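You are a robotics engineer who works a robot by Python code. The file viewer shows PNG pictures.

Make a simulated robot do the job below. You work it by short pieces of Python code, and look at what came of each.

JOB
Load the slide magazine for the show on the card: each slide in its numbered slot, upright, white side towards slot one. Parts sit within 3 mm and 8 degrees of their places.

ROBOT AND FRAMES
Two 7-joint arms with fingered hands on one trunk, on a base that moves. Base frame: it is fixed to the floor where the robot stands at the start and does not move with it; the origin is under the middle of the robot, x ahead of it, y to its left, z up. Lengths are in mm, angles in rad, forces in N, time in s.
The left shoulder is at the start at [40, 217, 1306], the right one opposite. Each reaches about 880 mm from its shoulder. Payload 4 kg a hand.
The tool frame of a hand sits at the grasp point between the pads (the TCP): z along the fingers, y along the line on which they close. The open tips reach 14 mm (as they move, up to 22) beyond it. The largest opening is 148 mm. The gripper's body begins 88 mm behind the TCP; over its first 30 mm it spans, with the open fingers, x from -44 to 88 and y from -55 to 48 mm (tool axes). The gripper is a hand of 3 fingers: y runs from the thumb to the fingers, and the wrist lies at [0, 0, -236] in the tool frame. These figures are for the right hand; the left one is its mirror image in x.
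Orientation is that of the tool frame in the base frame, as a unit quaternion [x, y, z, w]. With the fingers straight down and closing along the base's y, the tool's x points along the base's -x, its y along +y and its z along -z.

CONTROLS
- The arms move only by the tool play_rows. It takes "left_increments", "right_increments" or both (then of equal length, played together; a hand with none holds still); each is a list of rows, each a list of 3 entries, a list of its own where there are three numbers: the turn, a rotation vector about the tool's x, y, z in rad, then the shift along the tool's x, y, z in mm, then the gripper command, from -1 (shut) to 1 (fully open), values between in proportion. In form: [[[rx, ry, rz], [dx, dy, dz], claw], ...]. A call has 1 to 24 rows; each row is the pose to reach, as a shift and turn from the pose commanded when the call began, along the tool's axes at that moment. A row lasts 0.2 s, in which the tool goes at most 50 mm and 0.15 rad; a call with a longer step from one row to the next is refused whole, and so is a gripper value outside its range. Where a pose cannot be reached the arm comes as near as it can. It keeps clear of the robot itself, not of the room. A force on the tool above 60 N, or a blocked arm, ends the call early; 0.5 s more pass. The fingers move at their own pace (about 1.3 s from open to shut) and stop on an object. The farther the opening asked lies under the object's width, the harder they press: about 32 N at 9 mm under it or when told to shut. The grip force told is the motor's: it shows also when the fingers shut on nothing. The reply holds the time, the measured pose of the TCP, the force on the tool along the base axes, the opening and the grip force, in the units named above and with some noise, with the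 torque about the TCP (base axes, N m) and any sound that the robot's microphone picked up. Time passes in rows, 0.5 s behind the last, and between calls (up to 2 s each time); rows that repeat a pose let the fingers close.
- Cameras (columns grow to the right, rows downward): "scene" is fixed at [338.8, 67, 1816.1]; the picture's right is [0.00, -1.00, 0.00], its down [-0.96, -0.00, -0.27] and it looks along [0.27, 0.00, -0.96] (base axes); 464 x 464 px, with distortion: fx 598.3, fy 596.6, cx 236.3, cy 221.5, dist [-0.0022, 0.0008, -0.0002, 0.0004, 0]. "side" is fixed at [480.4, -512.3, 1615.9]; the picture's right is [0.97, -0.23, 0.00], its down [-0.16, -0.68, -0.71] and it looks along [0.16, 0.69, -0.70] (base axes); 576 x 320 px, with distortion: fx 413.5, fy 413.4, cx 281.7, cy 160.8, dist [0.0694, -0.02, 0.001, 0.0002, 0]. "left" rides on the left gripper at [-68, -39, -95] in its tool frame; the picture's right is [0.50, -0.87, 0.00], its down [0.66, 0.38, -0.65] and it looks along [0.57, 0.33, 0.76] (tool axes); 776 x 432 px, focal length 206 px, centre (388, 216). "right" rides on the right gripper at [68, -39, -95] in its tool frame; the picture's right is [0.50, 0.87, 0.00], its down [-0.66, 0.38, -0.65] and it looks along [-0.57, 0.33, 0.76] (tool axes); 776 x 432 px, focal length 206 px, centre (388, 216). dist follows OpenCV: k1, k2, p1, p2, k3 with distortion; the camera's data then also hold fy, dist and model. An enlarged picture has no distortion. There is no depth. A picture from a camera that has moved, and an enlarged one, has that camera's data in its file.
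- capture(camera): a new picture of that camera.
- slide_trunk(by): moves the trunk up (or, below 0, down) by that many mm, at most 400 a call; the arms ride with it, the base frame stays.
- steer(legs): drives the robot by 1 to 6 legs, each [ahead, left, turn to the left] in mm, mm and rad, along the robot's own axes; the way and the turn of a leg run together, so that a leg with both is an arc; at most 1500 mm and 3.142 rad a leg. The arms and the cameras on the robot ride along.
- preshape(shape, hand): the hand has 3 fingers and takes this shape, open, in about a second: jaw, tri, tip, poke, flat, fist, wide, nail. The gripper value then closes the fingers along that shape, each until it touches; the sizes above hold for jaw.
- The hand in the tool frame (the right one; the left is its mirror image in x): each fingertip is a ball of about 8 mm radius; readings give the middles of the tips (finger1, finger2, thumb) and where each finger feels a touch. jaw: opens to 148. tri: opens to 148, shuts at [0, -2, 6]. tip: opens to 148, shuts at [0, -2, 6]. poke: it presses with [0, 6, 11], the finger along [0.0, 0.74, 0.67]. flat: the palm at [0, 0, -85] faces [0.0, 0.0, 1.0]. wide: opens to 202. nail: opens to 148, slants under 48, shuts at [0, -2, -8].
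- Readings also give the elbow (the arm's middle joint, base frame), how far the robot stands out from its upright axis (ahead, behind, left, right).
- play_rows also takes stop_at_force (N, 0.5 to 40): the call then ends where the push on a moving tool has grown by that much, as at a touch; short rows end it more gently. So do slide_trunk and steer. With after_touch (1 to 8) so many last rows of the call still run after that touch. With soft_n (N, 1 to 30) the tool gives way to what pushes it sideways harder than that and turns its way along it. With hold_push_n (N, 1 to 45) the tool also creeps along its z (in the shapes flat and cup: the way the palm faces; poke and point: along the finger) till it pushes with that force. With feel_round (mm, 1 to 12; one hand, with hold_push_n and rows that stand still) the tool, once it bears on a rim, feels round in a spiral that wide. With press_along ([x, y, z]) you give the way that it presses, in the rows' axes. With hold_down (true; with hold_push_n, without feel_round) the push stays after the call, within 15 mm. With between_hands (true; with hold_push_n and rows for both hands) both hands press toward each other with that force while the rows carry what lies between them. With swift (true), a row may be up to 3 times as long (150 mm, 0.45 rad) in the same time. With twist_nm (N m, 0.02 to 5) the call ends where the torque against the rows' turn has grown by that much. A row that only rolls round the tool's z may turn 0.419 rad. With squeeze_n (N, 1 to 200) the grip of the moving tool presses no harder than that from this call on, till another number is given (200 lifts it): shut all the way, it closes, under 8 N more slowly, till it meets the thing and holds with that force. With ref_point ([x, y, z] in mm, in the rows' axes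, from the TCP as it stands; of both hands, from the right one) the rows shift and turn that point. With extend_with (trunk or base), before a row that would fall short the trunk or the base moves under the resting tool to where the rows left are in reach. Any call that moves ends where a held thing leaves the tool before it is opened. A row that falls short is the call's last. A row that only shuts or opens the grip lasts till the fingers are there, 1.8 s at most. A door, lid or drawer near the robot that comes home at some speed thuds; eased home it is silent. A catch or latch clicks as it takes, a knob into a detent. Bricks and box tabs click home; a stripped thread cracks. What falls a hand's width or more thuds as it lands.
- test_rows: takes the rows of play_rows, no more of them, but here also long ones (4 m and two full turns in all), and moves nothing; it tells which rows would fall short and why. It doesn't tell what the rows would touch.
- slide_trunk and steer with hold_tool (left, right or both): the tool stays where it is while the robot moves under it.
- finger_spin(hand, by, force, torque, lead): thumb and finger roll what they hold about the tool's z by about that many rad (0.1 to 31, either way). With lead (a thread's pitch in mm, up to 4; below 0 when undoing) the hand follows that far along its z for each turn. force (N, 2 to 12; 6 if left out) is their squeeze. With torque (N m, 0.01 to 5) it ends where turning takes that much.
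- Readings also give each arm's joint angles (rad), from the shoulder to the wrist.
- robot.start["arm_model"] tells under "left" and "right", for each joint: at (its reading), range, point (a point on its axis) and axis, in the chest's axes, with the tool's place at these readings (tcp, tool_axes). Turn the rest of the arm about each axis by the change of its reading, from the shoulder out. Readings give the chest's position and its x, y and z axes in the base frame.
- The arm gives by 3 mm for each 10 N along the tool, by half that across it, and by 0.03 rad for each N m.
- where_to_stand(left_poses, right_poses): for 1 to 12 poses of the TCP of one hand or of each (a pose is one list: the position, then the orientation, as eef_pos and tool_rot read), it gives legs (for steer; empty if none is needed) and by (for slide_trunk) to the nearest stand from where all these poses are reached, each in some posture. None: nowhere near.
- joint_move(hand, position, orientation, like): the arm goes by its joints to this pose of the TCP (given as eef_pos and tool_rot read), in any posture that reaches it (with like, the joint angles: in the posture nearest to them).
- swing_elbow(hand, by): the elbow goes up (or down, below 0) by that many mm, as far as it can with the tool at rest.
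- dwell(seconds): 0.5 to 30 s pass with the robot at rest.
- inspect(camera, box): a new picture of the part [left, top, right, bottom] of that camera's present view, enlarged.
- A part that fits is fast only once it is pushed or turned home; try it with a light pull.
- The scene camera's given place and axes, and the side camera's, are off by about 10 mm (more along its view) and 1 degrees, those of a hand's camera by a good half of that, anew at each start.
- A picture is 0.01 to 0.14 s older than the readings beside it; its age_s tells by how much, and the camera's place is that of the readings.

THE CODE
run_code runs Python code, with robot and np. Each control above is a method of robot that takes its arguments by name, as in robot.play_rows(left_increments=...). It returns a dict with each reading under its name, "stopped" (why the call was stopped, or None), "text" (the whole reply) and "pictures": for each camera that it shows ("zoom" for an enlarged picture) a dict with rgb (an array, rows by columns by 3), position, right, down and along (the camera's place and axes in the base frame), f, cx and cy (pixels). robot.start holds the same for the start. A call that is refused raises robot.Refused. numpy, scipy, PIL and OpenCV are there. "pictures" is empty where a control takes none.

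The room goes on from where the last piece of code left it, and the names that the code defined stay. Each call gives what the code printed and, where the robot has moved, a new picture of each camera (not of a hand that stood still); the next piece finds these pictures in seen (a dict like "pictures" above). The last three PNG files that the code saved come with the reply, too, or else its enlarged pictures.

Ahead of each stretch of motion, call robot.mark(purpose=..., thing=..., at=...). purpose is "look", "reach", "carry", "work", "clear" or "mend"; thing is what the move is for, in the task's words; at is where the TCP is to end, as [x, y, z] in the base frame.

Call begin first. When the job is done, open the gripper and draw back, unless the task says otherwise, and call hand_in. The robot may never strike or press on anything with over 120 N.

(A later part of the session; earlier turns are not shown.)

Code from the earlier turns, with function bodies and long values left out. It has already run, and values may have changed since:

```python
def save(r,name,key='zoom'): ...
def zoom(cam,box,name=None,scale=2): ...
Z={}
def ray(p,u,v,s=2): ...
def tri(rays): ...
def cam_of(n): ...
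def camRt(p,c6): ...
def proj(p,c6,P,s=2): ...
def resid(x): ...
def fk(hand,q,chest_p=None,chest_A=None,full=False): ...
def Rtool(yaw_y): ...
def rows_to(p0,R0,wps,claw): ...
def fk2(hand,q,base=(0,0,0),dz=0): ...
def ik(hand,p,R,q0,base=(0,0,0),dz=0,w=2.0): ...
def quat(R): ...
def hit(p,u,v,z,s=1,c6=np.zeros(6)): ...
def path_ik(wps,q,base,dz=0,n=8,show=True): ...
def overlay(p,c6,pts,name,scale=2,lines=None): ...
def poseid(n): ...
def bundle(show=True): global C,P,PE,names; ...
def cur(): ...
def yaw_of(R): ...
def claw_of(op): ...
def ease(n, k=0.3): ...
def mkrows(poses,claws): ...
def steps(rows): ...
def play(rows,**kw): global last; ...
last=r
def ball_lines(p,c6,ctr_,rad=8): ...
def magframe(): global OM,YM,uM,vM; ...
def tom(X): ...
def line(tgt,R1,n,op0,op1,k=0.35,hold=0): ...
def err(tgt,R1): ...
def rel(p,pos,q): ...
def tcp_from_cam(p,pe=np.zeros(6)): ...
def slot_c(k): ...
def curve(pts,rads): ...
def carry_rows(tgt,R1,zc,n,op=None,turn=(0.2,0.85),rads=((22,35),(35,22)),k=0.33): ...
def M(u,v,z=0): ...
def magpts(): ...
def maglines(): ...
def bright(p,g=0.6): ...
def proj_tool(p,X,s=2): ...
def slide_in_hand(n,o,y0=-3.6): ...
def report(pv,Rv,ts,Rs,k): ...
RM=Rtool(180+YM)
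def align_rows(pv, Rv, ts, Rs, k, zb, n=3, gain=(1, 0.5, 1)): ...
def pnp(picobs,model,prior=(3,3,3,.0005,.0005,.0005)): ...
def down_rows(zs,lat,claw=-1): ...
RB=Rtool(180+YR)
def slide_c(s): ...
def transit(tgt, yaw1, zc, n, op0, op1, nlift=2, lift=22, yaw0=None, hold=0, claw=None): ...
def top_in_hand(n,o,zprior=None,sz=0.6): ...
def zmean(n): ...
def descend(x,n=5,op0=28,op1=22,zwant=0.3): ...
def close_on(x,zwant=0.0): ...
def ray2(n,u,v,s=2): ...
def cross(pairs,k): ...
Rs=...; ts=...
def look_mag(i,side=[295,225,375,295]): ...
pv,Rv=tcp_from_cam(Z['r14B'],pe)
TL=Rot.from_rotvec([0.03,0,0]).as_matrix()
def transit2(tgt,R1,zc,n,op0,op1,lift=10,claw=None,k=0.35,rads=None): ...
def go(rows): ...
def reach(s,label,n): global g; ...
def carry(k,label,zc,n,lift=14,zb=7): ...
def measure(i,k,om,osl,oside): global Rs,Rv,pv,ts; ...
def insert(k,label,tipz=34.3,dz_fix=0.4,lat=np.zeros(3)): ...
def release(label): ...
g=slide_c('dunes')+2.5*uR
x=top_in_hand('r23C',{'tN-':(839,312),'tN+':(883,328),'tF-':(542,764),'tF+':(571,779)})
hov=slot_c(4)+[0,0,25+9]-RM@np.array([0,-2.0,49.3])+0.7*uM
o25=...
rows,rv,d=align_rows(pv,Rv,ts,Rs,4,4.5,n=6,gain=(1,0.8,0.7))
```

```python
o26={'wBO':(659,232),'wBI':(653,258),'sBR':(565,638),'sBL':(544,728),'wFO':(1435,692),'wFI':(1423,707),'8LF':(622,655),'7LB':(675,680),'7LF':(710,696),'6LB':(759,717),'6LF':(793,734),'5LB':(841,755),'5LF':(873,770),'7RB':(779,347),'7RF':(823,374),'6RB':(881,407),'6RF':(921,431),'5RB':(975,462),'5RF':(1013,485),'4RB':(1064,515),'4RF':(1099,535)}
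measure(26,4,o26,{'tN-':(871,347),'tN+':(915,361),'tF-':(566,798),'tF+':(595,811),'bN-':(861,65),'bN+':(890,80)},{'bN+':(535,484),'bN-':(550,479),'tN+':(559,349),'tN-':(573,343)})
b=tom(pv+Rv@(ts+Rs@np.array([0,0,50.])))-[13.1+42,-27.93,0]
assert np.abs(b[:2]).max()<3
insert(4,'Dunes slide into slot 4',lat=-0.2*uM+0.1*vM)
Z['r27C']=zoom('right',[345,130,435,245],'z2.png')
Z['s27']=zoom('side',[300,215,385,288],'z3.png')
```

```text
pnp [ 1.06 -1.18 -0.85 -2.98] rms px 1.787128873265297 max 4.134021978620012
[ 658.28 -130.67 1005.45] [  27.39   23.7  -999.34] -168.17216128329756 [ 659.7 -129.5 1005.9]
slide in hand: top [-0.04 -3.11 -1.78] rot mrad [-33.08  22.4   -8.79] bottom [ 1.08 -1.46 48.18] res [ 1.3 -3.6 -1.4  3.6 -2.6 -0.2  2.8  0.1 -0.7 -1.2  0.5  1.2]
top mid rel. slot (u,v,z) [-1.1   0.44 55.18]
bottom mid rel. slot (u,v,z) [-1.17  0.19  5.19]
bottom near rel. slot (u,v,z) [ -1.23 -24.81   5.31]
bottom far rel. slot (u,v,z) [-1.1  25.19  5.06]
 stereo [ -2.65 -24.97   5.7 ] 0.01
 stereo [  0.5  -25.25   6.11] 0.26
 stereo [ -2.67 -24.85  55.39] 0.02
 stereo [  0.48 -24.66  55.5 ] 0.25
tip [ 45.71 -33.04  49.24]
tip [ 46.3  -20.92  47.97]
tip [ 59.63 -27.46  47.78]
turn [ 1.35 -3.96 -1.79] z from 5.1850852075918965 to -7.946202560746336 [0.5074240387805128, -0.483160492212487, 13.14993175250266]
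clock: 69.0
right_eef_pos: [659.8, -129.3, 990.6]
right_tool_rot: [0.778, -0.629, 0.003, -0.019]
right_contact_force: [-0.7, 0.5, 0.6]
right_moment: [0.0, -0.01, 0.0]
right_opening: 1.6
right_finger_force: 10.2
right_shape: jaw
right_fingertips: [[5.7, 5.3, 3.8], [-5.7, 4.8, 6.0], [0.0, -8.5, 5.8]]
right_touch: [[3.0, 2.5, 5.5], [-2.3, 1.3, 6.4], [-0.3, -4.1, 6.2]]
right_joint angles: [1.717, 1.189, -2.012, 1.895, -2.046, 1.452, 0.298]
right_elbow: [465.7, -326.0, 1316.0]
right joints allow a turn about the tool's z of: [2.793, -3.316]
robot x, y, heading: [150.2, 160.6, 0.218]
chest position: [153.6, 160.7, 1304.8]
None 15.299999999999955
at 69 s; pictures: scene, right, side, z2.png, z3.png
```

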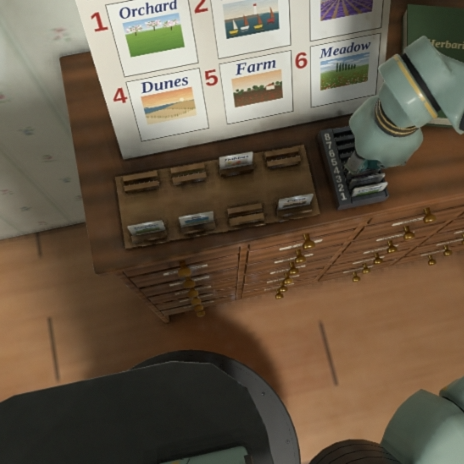

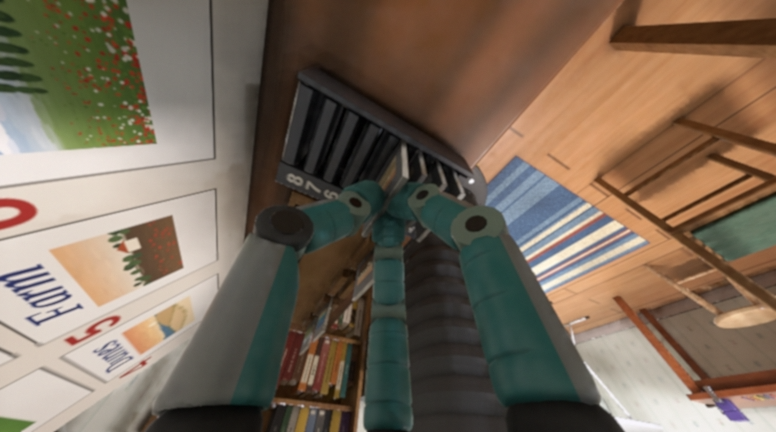

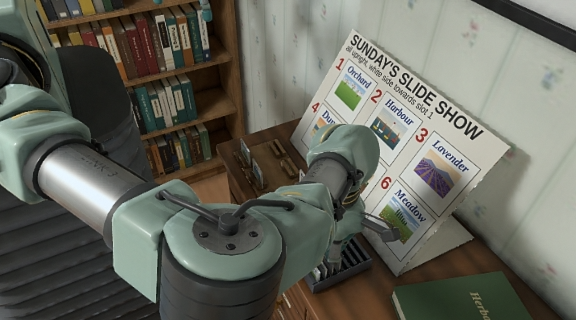

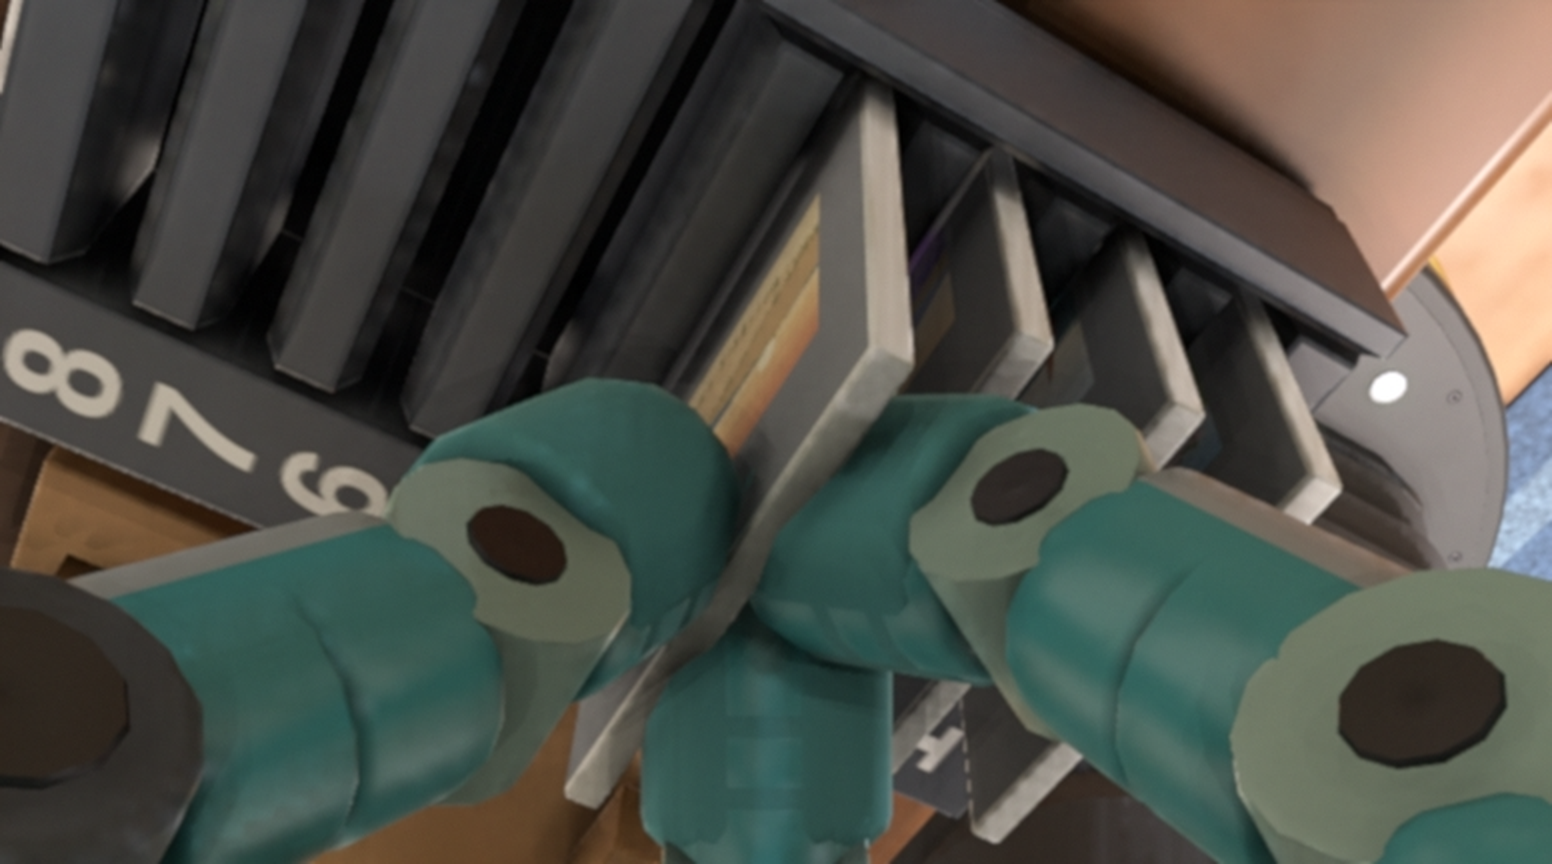

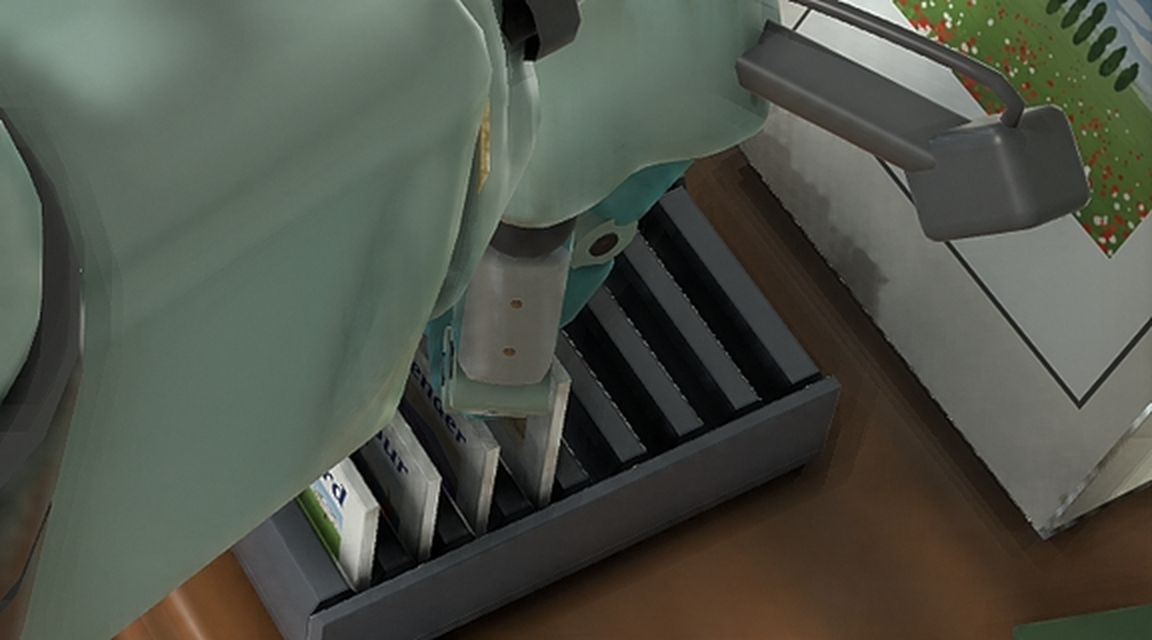

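```python
def release(label,up=0.0):
    robot.mark(purpose='clear',thing=label,at=cur()[0].tolist())
    play([[[0,0,0],[0,0,-up],claw_of(11)]]*(2 if up else 1))
def reach(s,label,n):
    global g
    R1=RB
    g=slide_c(s)-R1@np.array([0,-3.4,0]);hov=g+[0,0,22]
    rows,poses=transit2(hov,R1,1016,n,12,26,lift=5)
    robot.mark(purpose='reach',thing=label,at=g.tolist())
    go(rows);err(hov,R1)
release('Dunes slide in slot 4',up=0.8)
Z['r28C']=zoom('right',[345,130,435,245],'z2.png')
assert last['right_opening']>7 and 'right_touch' not in last
reach('farm','Farm slide',10)
Z['r29C']=zoom('right',[335,110,445,250],'z1.png')
Z['s29']=zoom('side',[282,222,392,296],'z3.png')
```

```text
clock: 70.2
right_eef_pos: [659.7, -129.3, 990.7]
right_tool_rot: [0.778, -0.629, 0.003, -0.019]
right_contact_force: [-0.3, 0.0, -0.3]
right_moment: [0.01, -0.03, 0.01]
right_opening: 11.5
right_finger_force: 0.2
right_shape: jaw
right_fingertips: [[11.6, 6.7, 4.9], [-11.3, 7.3, 5.7], [-0.3, -12.7, 6.5]]
right_joint angles: [1.717, 1.189, -2.012, 1.895, -2.046, 1.452, 0.298]
right_elbow: [465.7, -326.0, 1316.0]
right joints allow a turn about the tool's z of: [2.793, -3.316]
robot x, y, heading: [150.2, 160.6, 0.218]
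chest position: [153.5, 160.7, 1304.8]
(0.009, np.float64(21.0))
clock: 72.8
right_eef_pos: [599.6, -29.9, 1001.8]
right_tool_rot: [0.774, -0.633, 0.002, -0.003]
right_contact_force: [-0.5, 0.0, -0.2]
right_moment: [0.03, -0.01, 0.02]
right_opening: 24.8
right_finger_force: 0.1
right_shape: jaw
right_fingertips: [[17.7, 10.3, 5.9], [-18.4, 11.1, 5.8], [-0.4, -20.7, 6.2]]
right_joint angles: [1.705, 1.023, -1.972, 2.166, -2.136, 1.536, 0.719]
right_elbow: [509.1, -288.6, 1321.5]
right joints allow a turn about the tool's z of: [2.443, -3.84]
robot x, y, heading: [150.2, 160.6, 0.218]
chest position: [153.9, 160.4, 1301.7]
err u,v,z [0.77 0.04 1.45] rot(base) mrad [ 2.1 -6.9  3.4]
at 73 s; pictures: scene, right, side, z2.png, z1.png, z3.png
```

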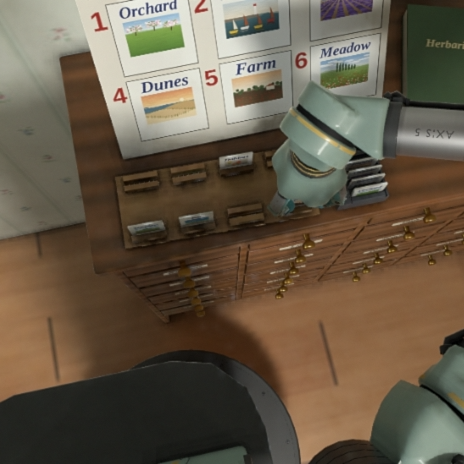

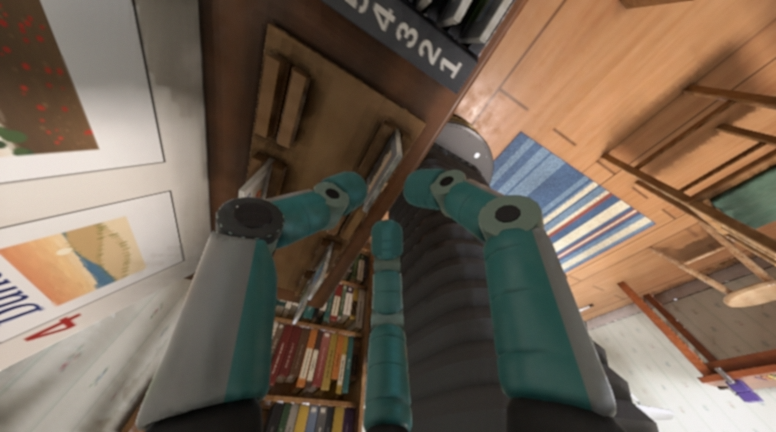

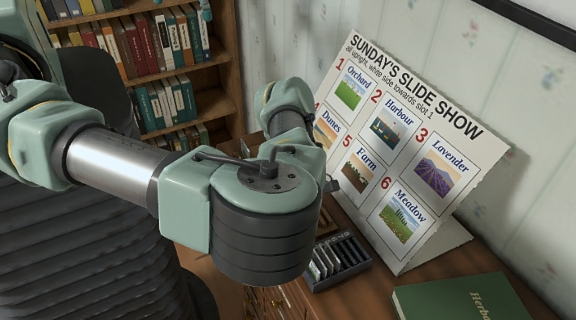

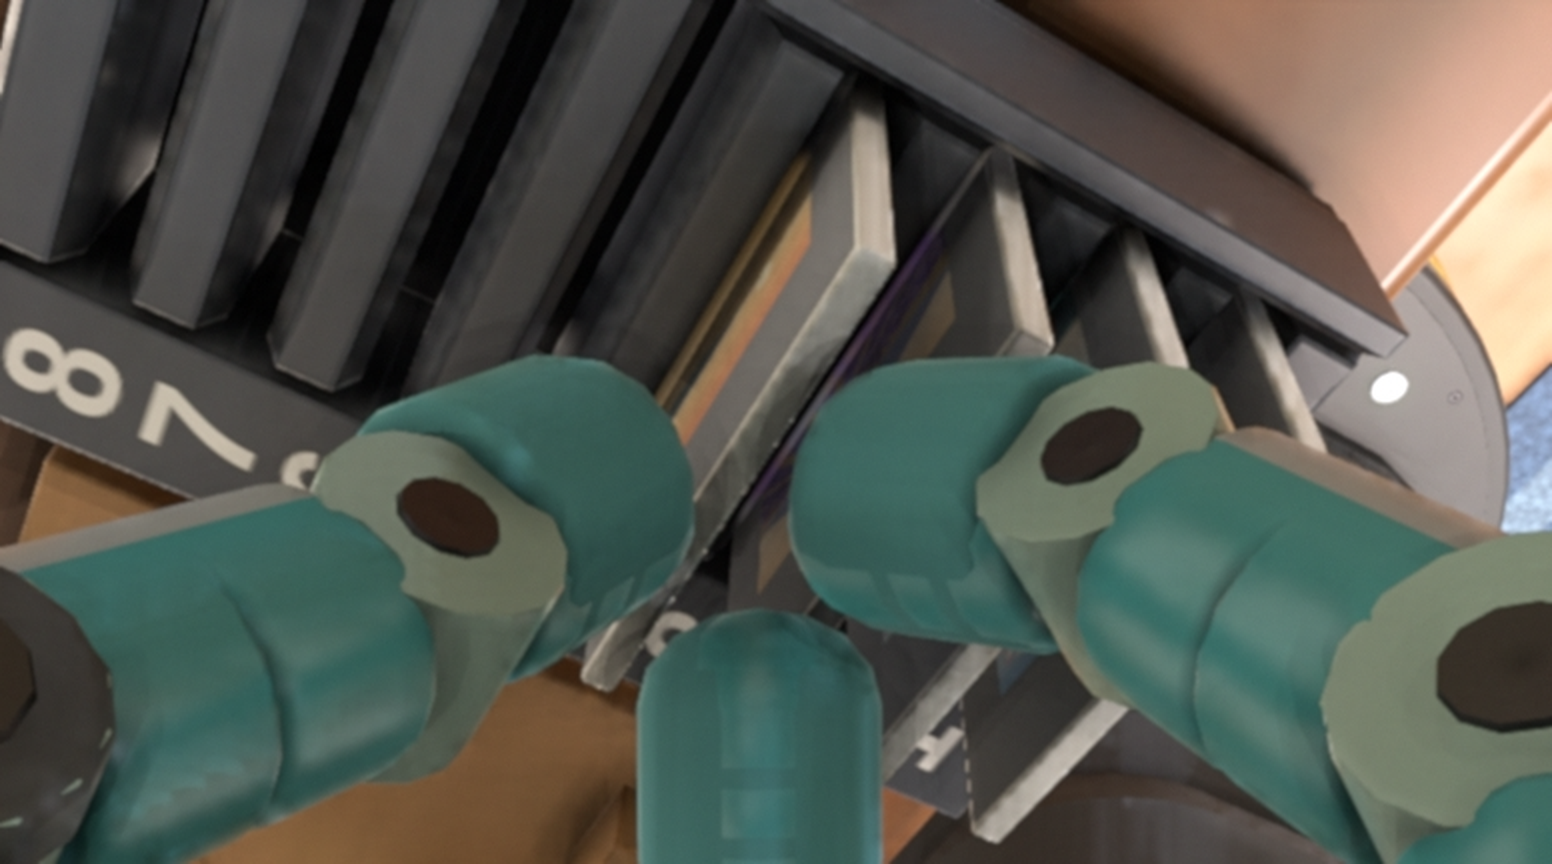

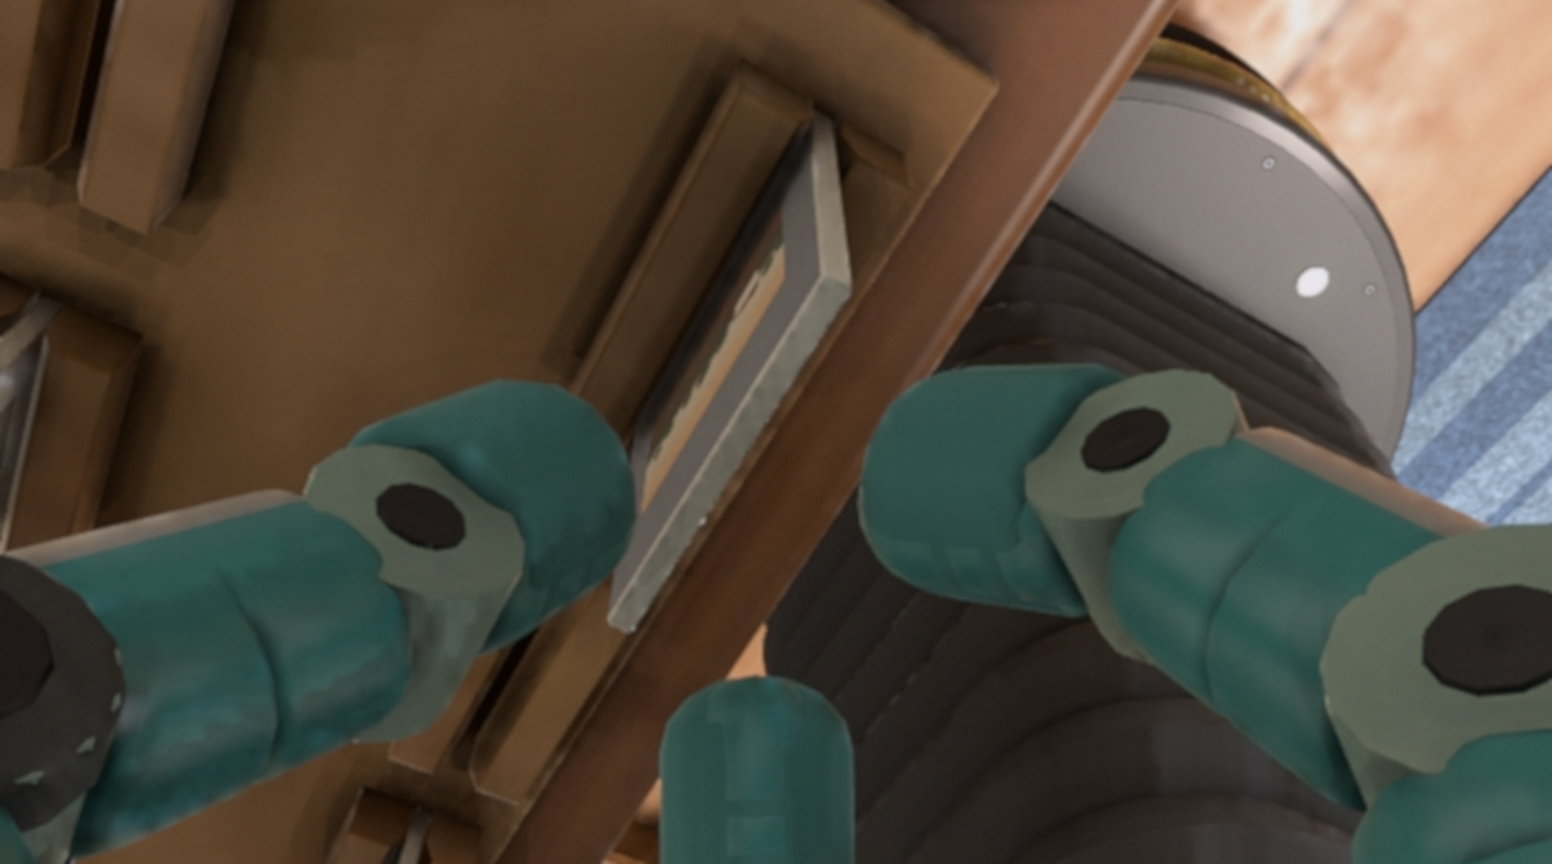

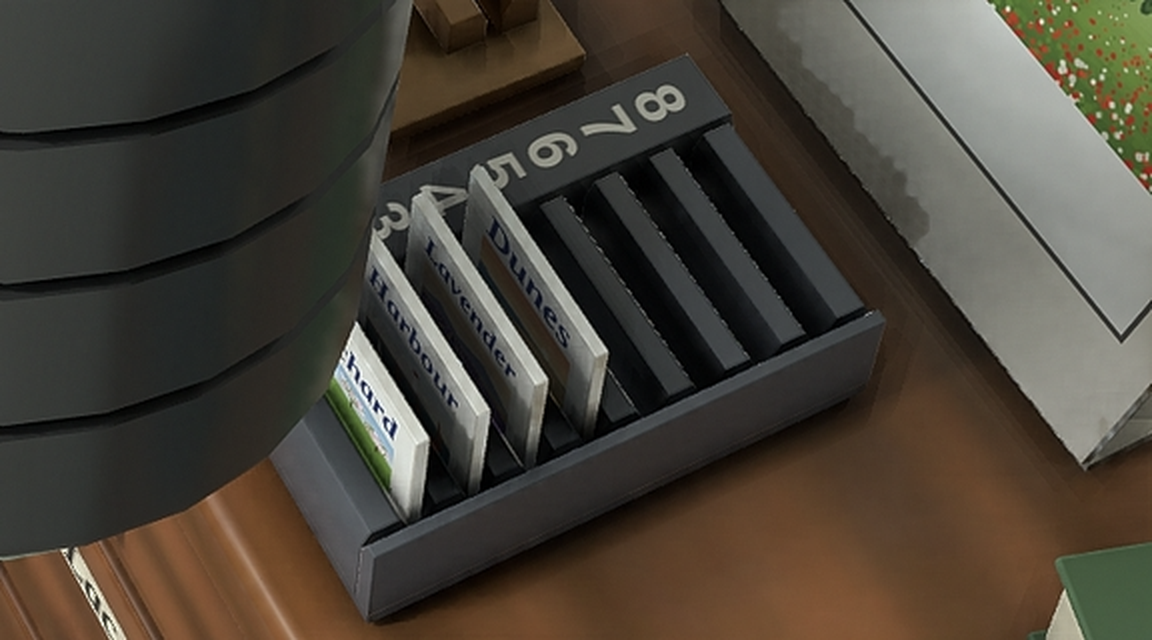

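```python
x=top_in_hand('r29C',{'tN-':(820,277),'tN+':(851,288),'tF-':(608,622),'tF+':(630,633)})
play(descend(x,op0=26,op1=22,zwant=0.5))
Z['r30C']=zoom('right',[345,130,435,245],'z1.png')
```

```text
top in hand [-2.14 -3.85 25.94  0.06] res [ 1.5 -2.1 -1.6  2.1 -1.   0.5  1.2 -0.4]
clock: 74.6
right_eef_pos: [599.0, -27.2, 976.7]
right_tool_rot: [0.774, -0.633, 0.002, -0.003]
right_contact_force: [0.1, 0.4, 0.5]
right_moment: [0.0, 0.02, 0.0]
right_opening: 22.2
right_finger_force: 0.0
right_shape: jaw
right_fingertips: [[17.4, 8.6, 6.4], [-15.7, 10.5, 5.8], [-0.1, -19.3, 6.1]]
right_joint angles: [1.639, 1.004, -1.977, 2.149, -2.18, 1.491, 0.756]
right_elbow: [513.5, -282.8, 1306.5]
right joints allow a turn about the tool's z of: [2.793, -3.84]
robot x, y, heading: [150.2, 160.6, 0.218]
chest position: [153.9, 160.5, 1301.7]
at 75 s; pictures: scene, right, side, z1.png
```

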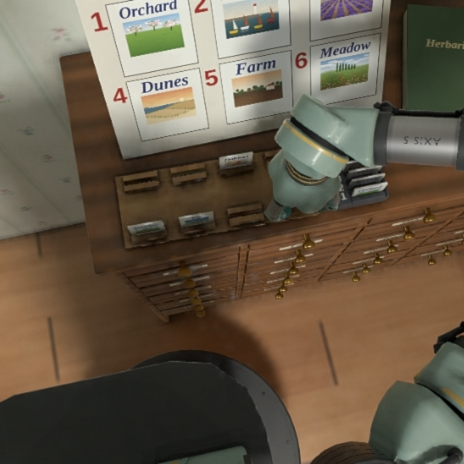

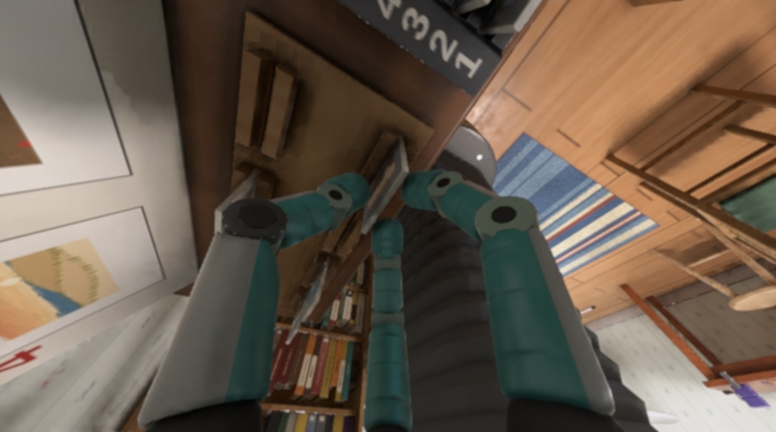

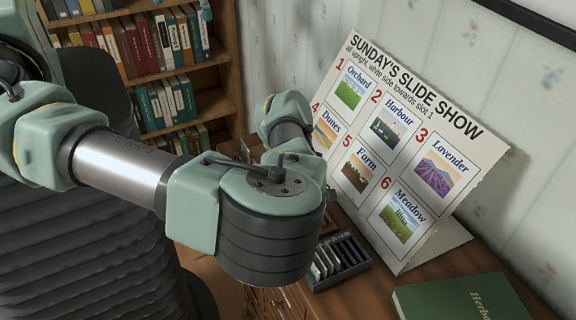

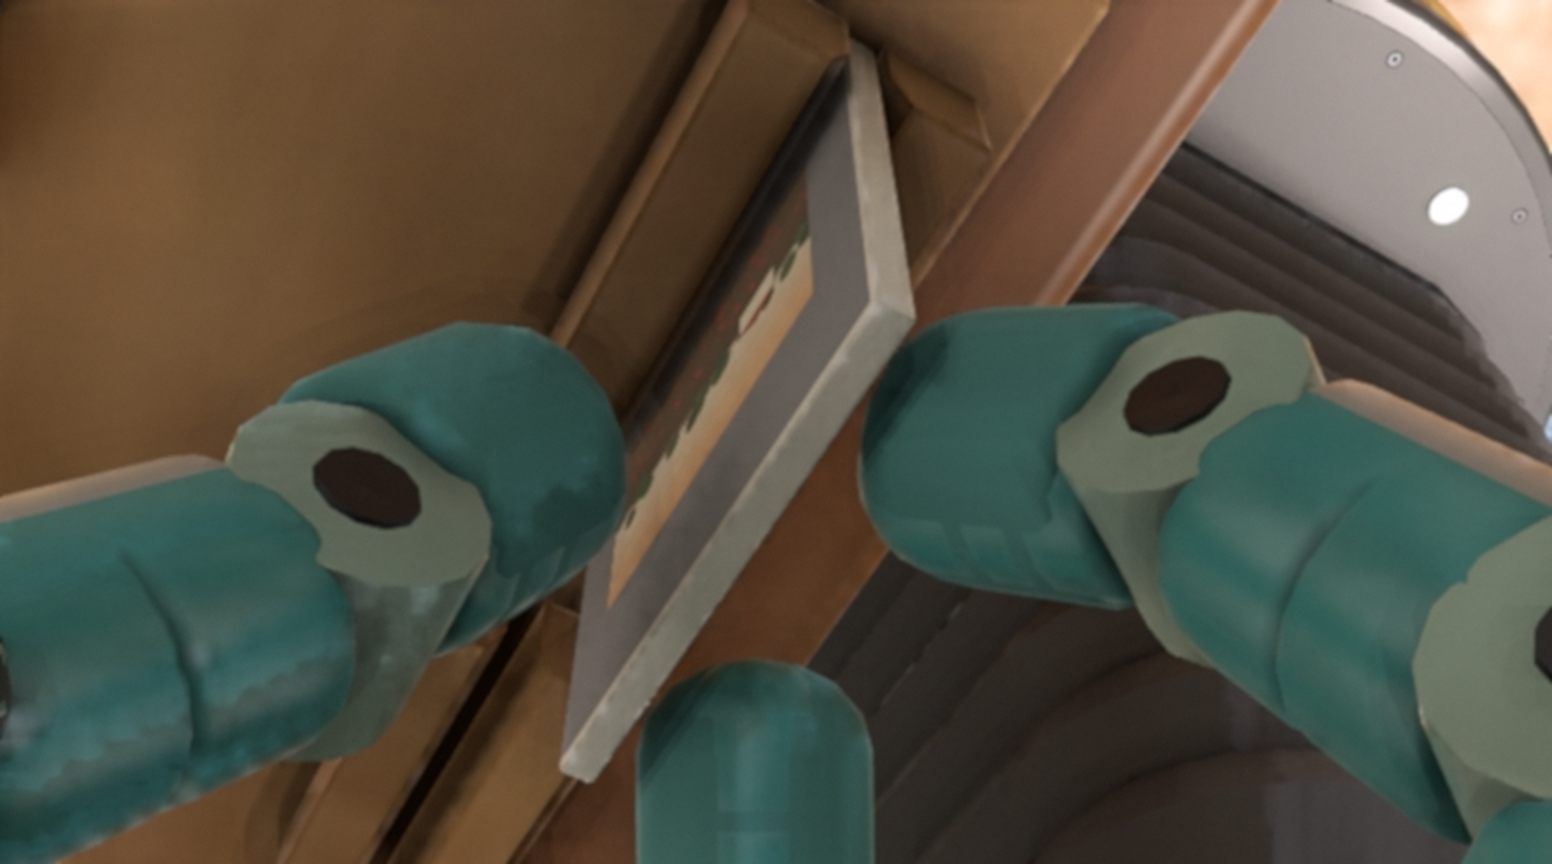

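```python
x=top_in_hand('r30C',{'tN-':(870,303),'tN+':(916,318),'tF-':(561,769),'tF+':(590,783)})
close_on(x,zwant=0.0)
assert 0.5<last['right_opening']<6 and last['right_finger_force']>8 and 'right_touch' in last
Z['r31C']=zoom('right',[345,130,435,245])
def carry(k,label,zc,n,lift=14,zb=7):
    R1=RM@TL
    hov=slot_c(k)+[0,0,zb]-R1@np.array([0,-1.7,49.2])+0.7*uM+1.0*vM
    rows,poses=transit2(hov,R1,zc,n,0,0,lift=lift,claw=-1,rads=((zc-cur()[0][2]-lift,24),(26,min(30,zc-hov[2]))))
    print(np.array([tom(p+R@np.array([0,-1.7,49.2])) for p,R in poses]))
    robot.mark(purpose='carry',thing=label,at=(hov-[0,0,16]).tolist())
    go(rows);err(hov,R1)
carry(5,'Farm slide to slot 5',1042,14,lift=18)
look_mag(32,side=[305,215,390,288])
```

```text
top in hand [ 1.61 -4.2   0.12  0.76] res [ 2.5 -3.1 -2.8  3.1 -2.6  0.5  2.9 -0.4]
shift [1.8068768146005951, -0.6997126693611717, 0.1157301314063154]
clock: 76.0
right_eef_pos: [599.0, -30.1, 978.1]
right_tool_rot: [0.774, -0.633, 0.002, -0.003]
right_contact_force: [-0.3, -0.1, 0.7]
right_moment: [0.03, 0.01, 0.03]
right_opening: 4.2
right_finger_force: 10.0
right_shape: jaw
right_fingertips: [[6.6, 4.8, 4.8], [-5.8, 4.1, 5.3], [0.7, -11.0, 4.8]]
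right_touch: [-, -, [0.2, -5.3, 5.2]]
right_joint angles: [1.639, 1.009, -1.979, 2.143, -2.178, 1.489, 0.747]
right_elbow: [515.8, -281.9, 1303.6]
right joints allow a turn about the tool's z of: [2.793, -3.84]
robot x, y, heading: [150.2, 160.6, 0.218]
chest position: [154.0, 160.4, 1301.7]
[[ 16.88  83.54 -20.18]
 [ 16.88  83.54 -13.02]
 [ 16.9   83.51  -1.75]
 [ 17.43  82.37  13.55]
 [ 20.24  76.69  31.81]
 [ 28.08  60.37  40.68]
 [ 37.22  41.26  40.69]
 [ 46.37  22.14  40.7 ]
 [ 55.52   3.03  40.71]
 [ 63.83 -14.33  38.54]
 [ 68.44 -24.03  28.05]
 [ 69.65 -26.61  17.21]
 [ 69.8  -26.93  10.06]
 [ 69.8  -26.93   7.  ]]
(0.005, np.float64(21.1))
clock: 79.2
right_eef_pos: [675.0, -128.7, 1006.5]
right_tool_rot: [0.779, -0.627, 0.009, -0.008]
right_contact_force: [0.7, -0.4, 0.4]
right_moment: [0.02, -0.01, -0.01]
right_opening: 4.0
right_finger_force: 9.6
right_shape: jaw
right_fingertips: [[6.6, 4.8, 4.8], [-5.8, 4.1, 5.3], [-0.2, -10.0, 5.3]]
right_touch: [-, -, [0.0, -5.3, 5.1]]
right_joint angles: [1.749, 1.152, -2.002, 1.852, -2.042, 1.517, 0.257]
right_elbow: [473.8, -319.1, 1321.5]
right joints allow a turn about the tool's z of: [2.793, -3.316]
robot x, y, heading: [150.2, 160.6, 0.218]
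chest position: [153.8, 159.1, 1302.4]
err u,v,z [ 1.13 -2.2  -1.77] rot(base) mrad [-5.2  5.2 -2.7]
{'sFL': [1218.0, 1028.0], 'sBL': [618.0, 770.0], 'sBR': [645.0, 684.0], 'sFR': [1270.0, 971.0], 'wFO': [1487.0, 739.0], 'wBO': [762.0, 306.0], 'wFI': [1475.0, 752.0], 'wBI': [755.0, 329.0]}
at 79 s; pictures: scene, right, side, z1.png, z2.png, z3.png
```

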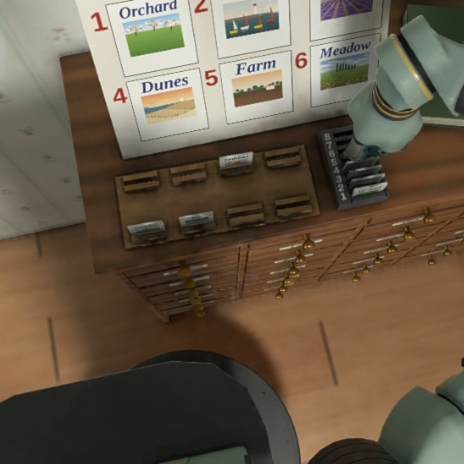

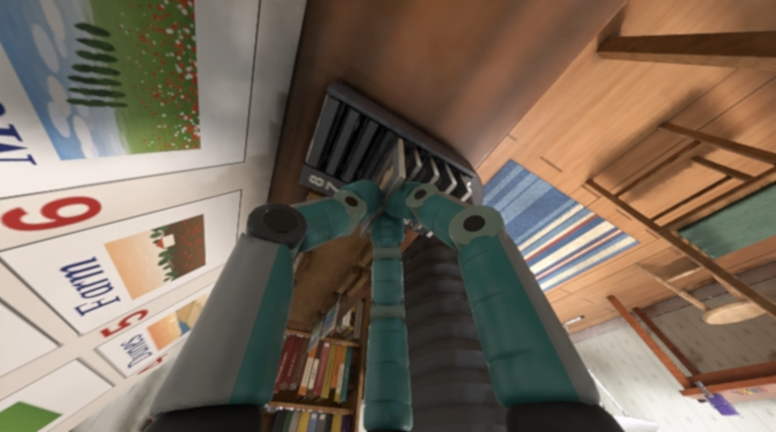

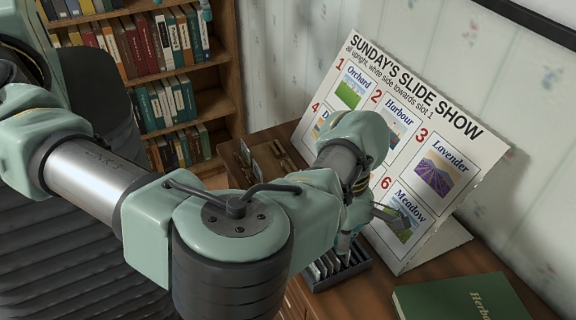

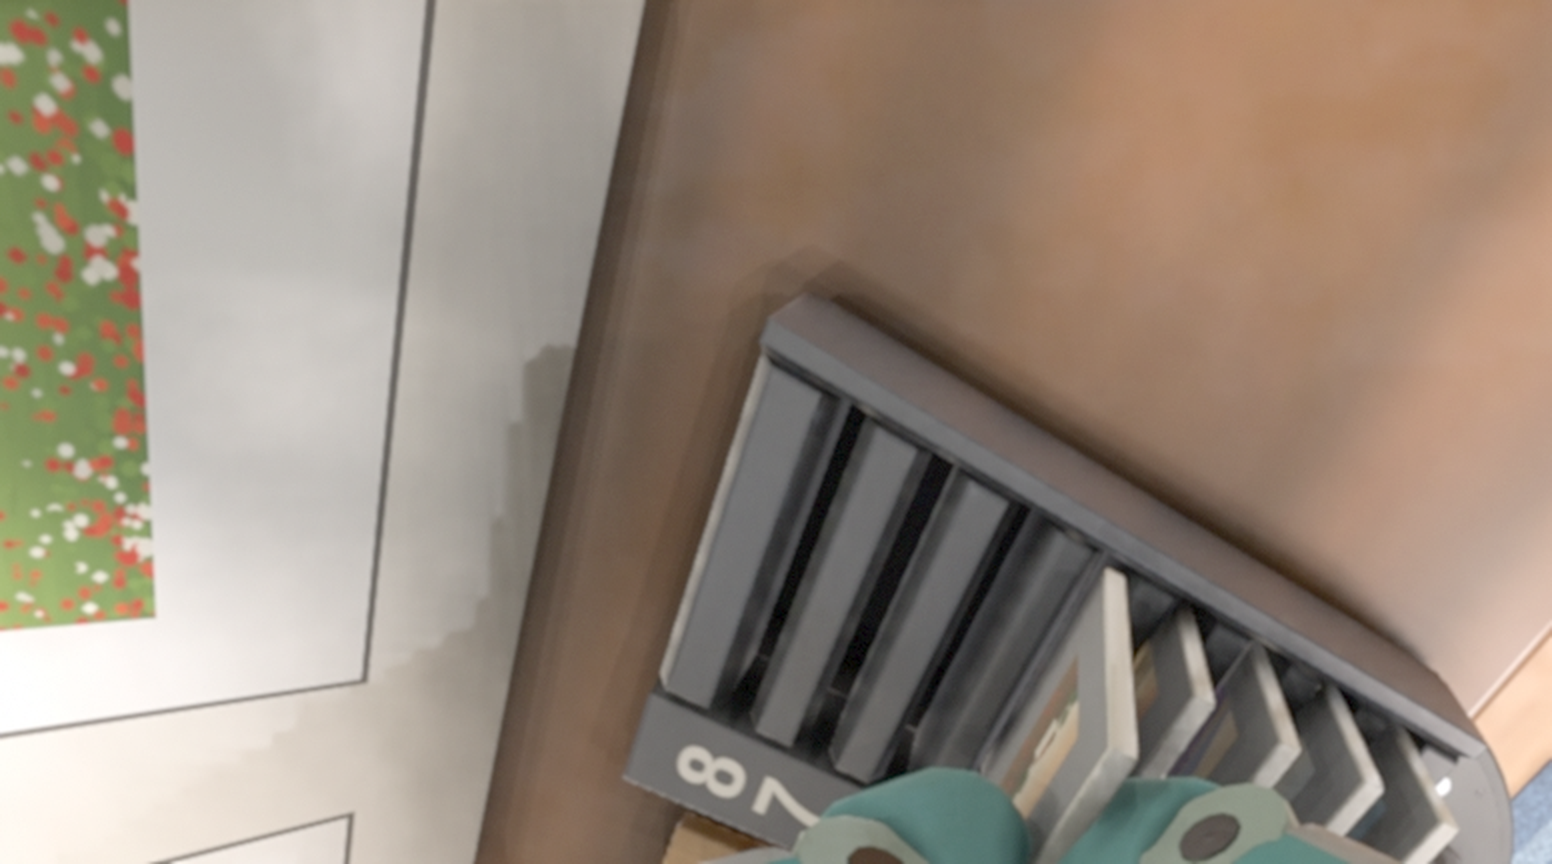

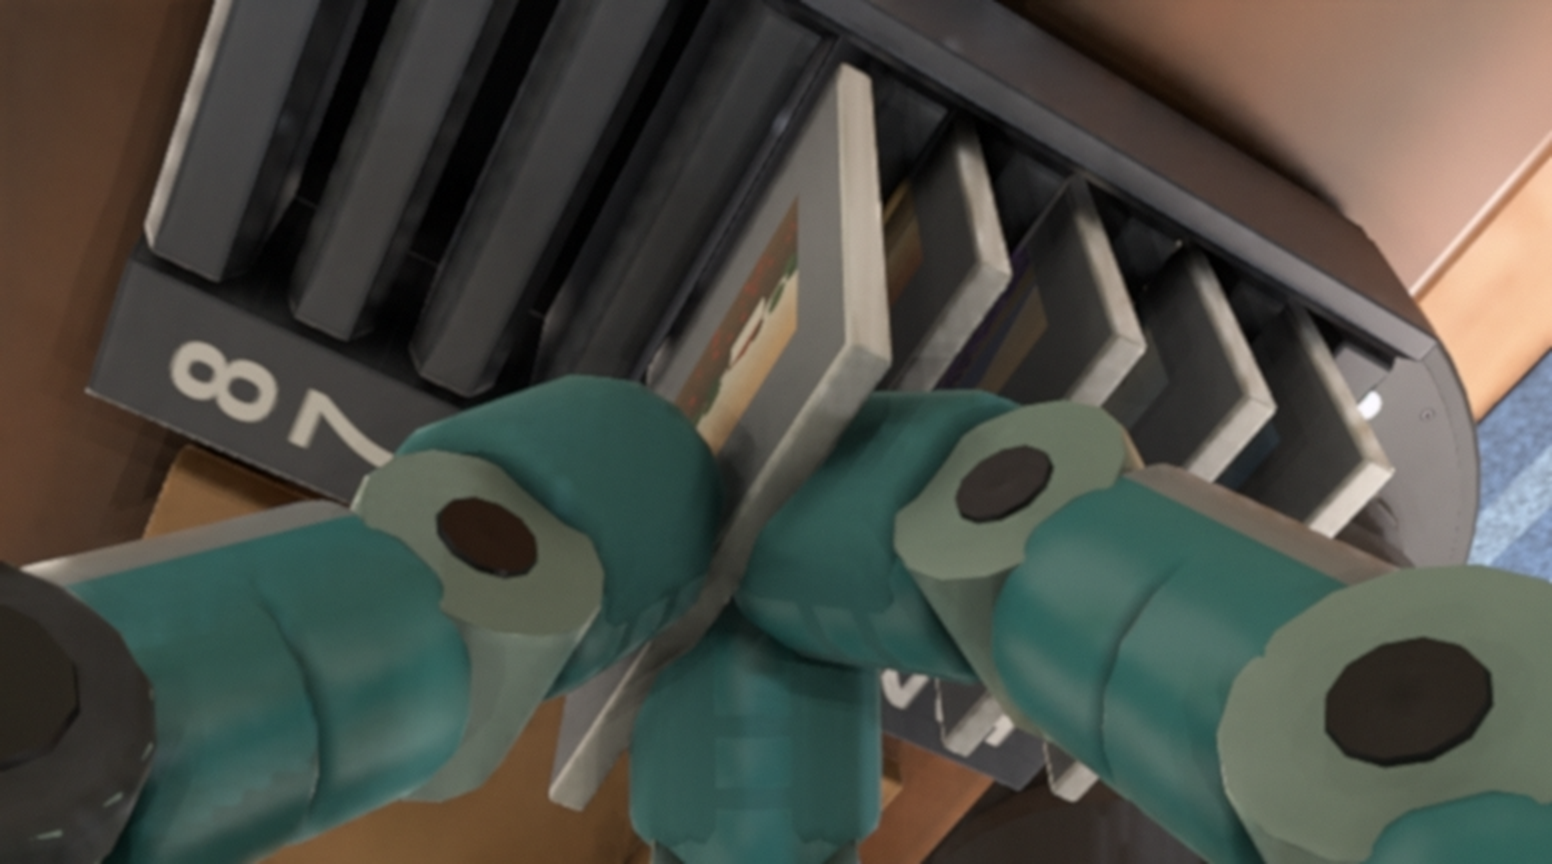

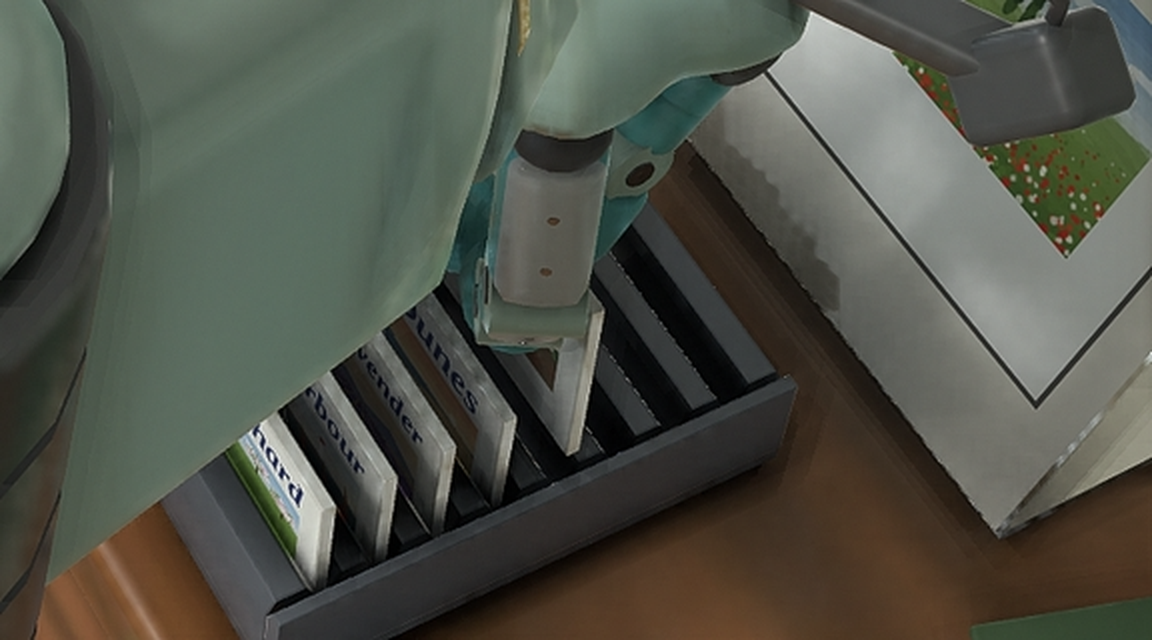

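```python
o32={'wBO':(768,321),'wBI':(760,344),'sBR':(650,694),'sBL':(623,778),'wFO':(1487,744),'wFI':(1475,757),'8LF':(707,709),'7LB':(755,733),'7LF':(788,748),'6LB':(836,769),'6LF':(867,783),'7RB':(882,426),'7RF':(919,450),'6RB':(972,479),'6RF':(1008,501),'5RB':(1058,530),'5RF':(1091,549)}
measure(32,5,o32,{'tN-':(847,345),'tN+':(892,361),'tF-':(550,797),'tF+':(579,811),'bN-':(840,62),'bN+':(870,77)},{'bN+':(565,456),'bN-':(579,451),'tN+':(590,316),'tN-':(604,310)})
print('dunes top');cross([(('r32C',1012,277),('s32',502,423)),(('r32C',978,260),('s32',517,417))],4)
```

```text
pnp [-0.25 -1.04 -0.83 -2.77] rms px 1.7630790468403146 max 4.060534142148413
[ 673.18 -129.07 1006.19] [  22.75    0.01 -999.74] -167.8010363735103 [ 675.  -128.7 1006.5]
slide in hand: top [-0.79 -4.35 -1.64] rot mrad [-25.53  23.04 -12.73] bottom [ 0.37 -3.09 48.34] res [ 1.7 -2.4 -1.7  2.5 -2.5  0.4  3.  -0.6 -0.3 -1.   0.1  1.1]
top mid rel. slot (u,v,z) [ 1.07 -0.42 55.78]
bottom mid rel. slot (u,v,z) [ 0.91 -1.82  5.8 ]
bottom near rel. slot (u,v,z) [  1.09 -26.81   6.49]
bottom far rel. slot (u,v,z) [ 0.72 23.17  5.1 ]
 stereo [ -0.33 -26.97   7.24] 0.13
 stereo [  2.81 -27.05   7.31] 0.09
 stereo [ -0.24 -25.71  56.82] 0.07
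 stereo [  2.99 -25.5   56.8 ] 0.15
tip [ 61.12 -35.72  49.17]
tip [ 61.9  -23.33  48.63]
tip [ 75.97 -29.    48.97]
dunes top
 stereo [ -1.53 -23.68  25.97] 0.1
 stereo [  1.9  -23.69  25.95] 0.03
at 79 s; pictures: none, as the robot has not moved
```

```python
insert(5,'Farm slide into slot 5',tipz=34.6,lat=-0.2*uM+0.1*vM)
Z['r33C']=zoom('right',[345,130,435,245],'z2.png')
Z['s33']=zoom('side',[305,215,390,288],'z3.png')
```

```text
turn [  3.39 -22.38   5.09] z from 5.795119651657501 to -7.819435449678252 [-0.9105560885472309, 1.582819377313498, 13.591418253797535]
clock: 81.2
right_eef_pos: [674.6, -126.4, 994.6]
right_tool_rot: [0.779, -0.627, -0.001, -0.018]
right_contact_force: [-0.6, -0.7, 0.3]
right_moment: [0.0, -0.01, 0.0]
right_opening: 4.0
right_finger_force: 9.9
right_shape: jaw
right_fingertips: [[6.6, 4.8, 4.8], [-5.8, 4.1, 5.3], [-0.2, -10.0, 5.3]]
right_touch: [-, -, [0.6, -5.5, 5.1]]
right_joint angles: [1.707, 1.159, -1.99, 1.84, -2.021, 1.464, 0.255]
right_elbow: [471.7, -322.0, 1314.4]
right joints allow a turn about the tool's z of: [2.793, -3.316]
robot x, y, heading: [150.2, 160.6, 0.218]
chest position: [153.8, 159.1, 1302.4]
None 11.899999999999977
at 81 s; pictures: scene, right, side, z2.png, z3.png
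```

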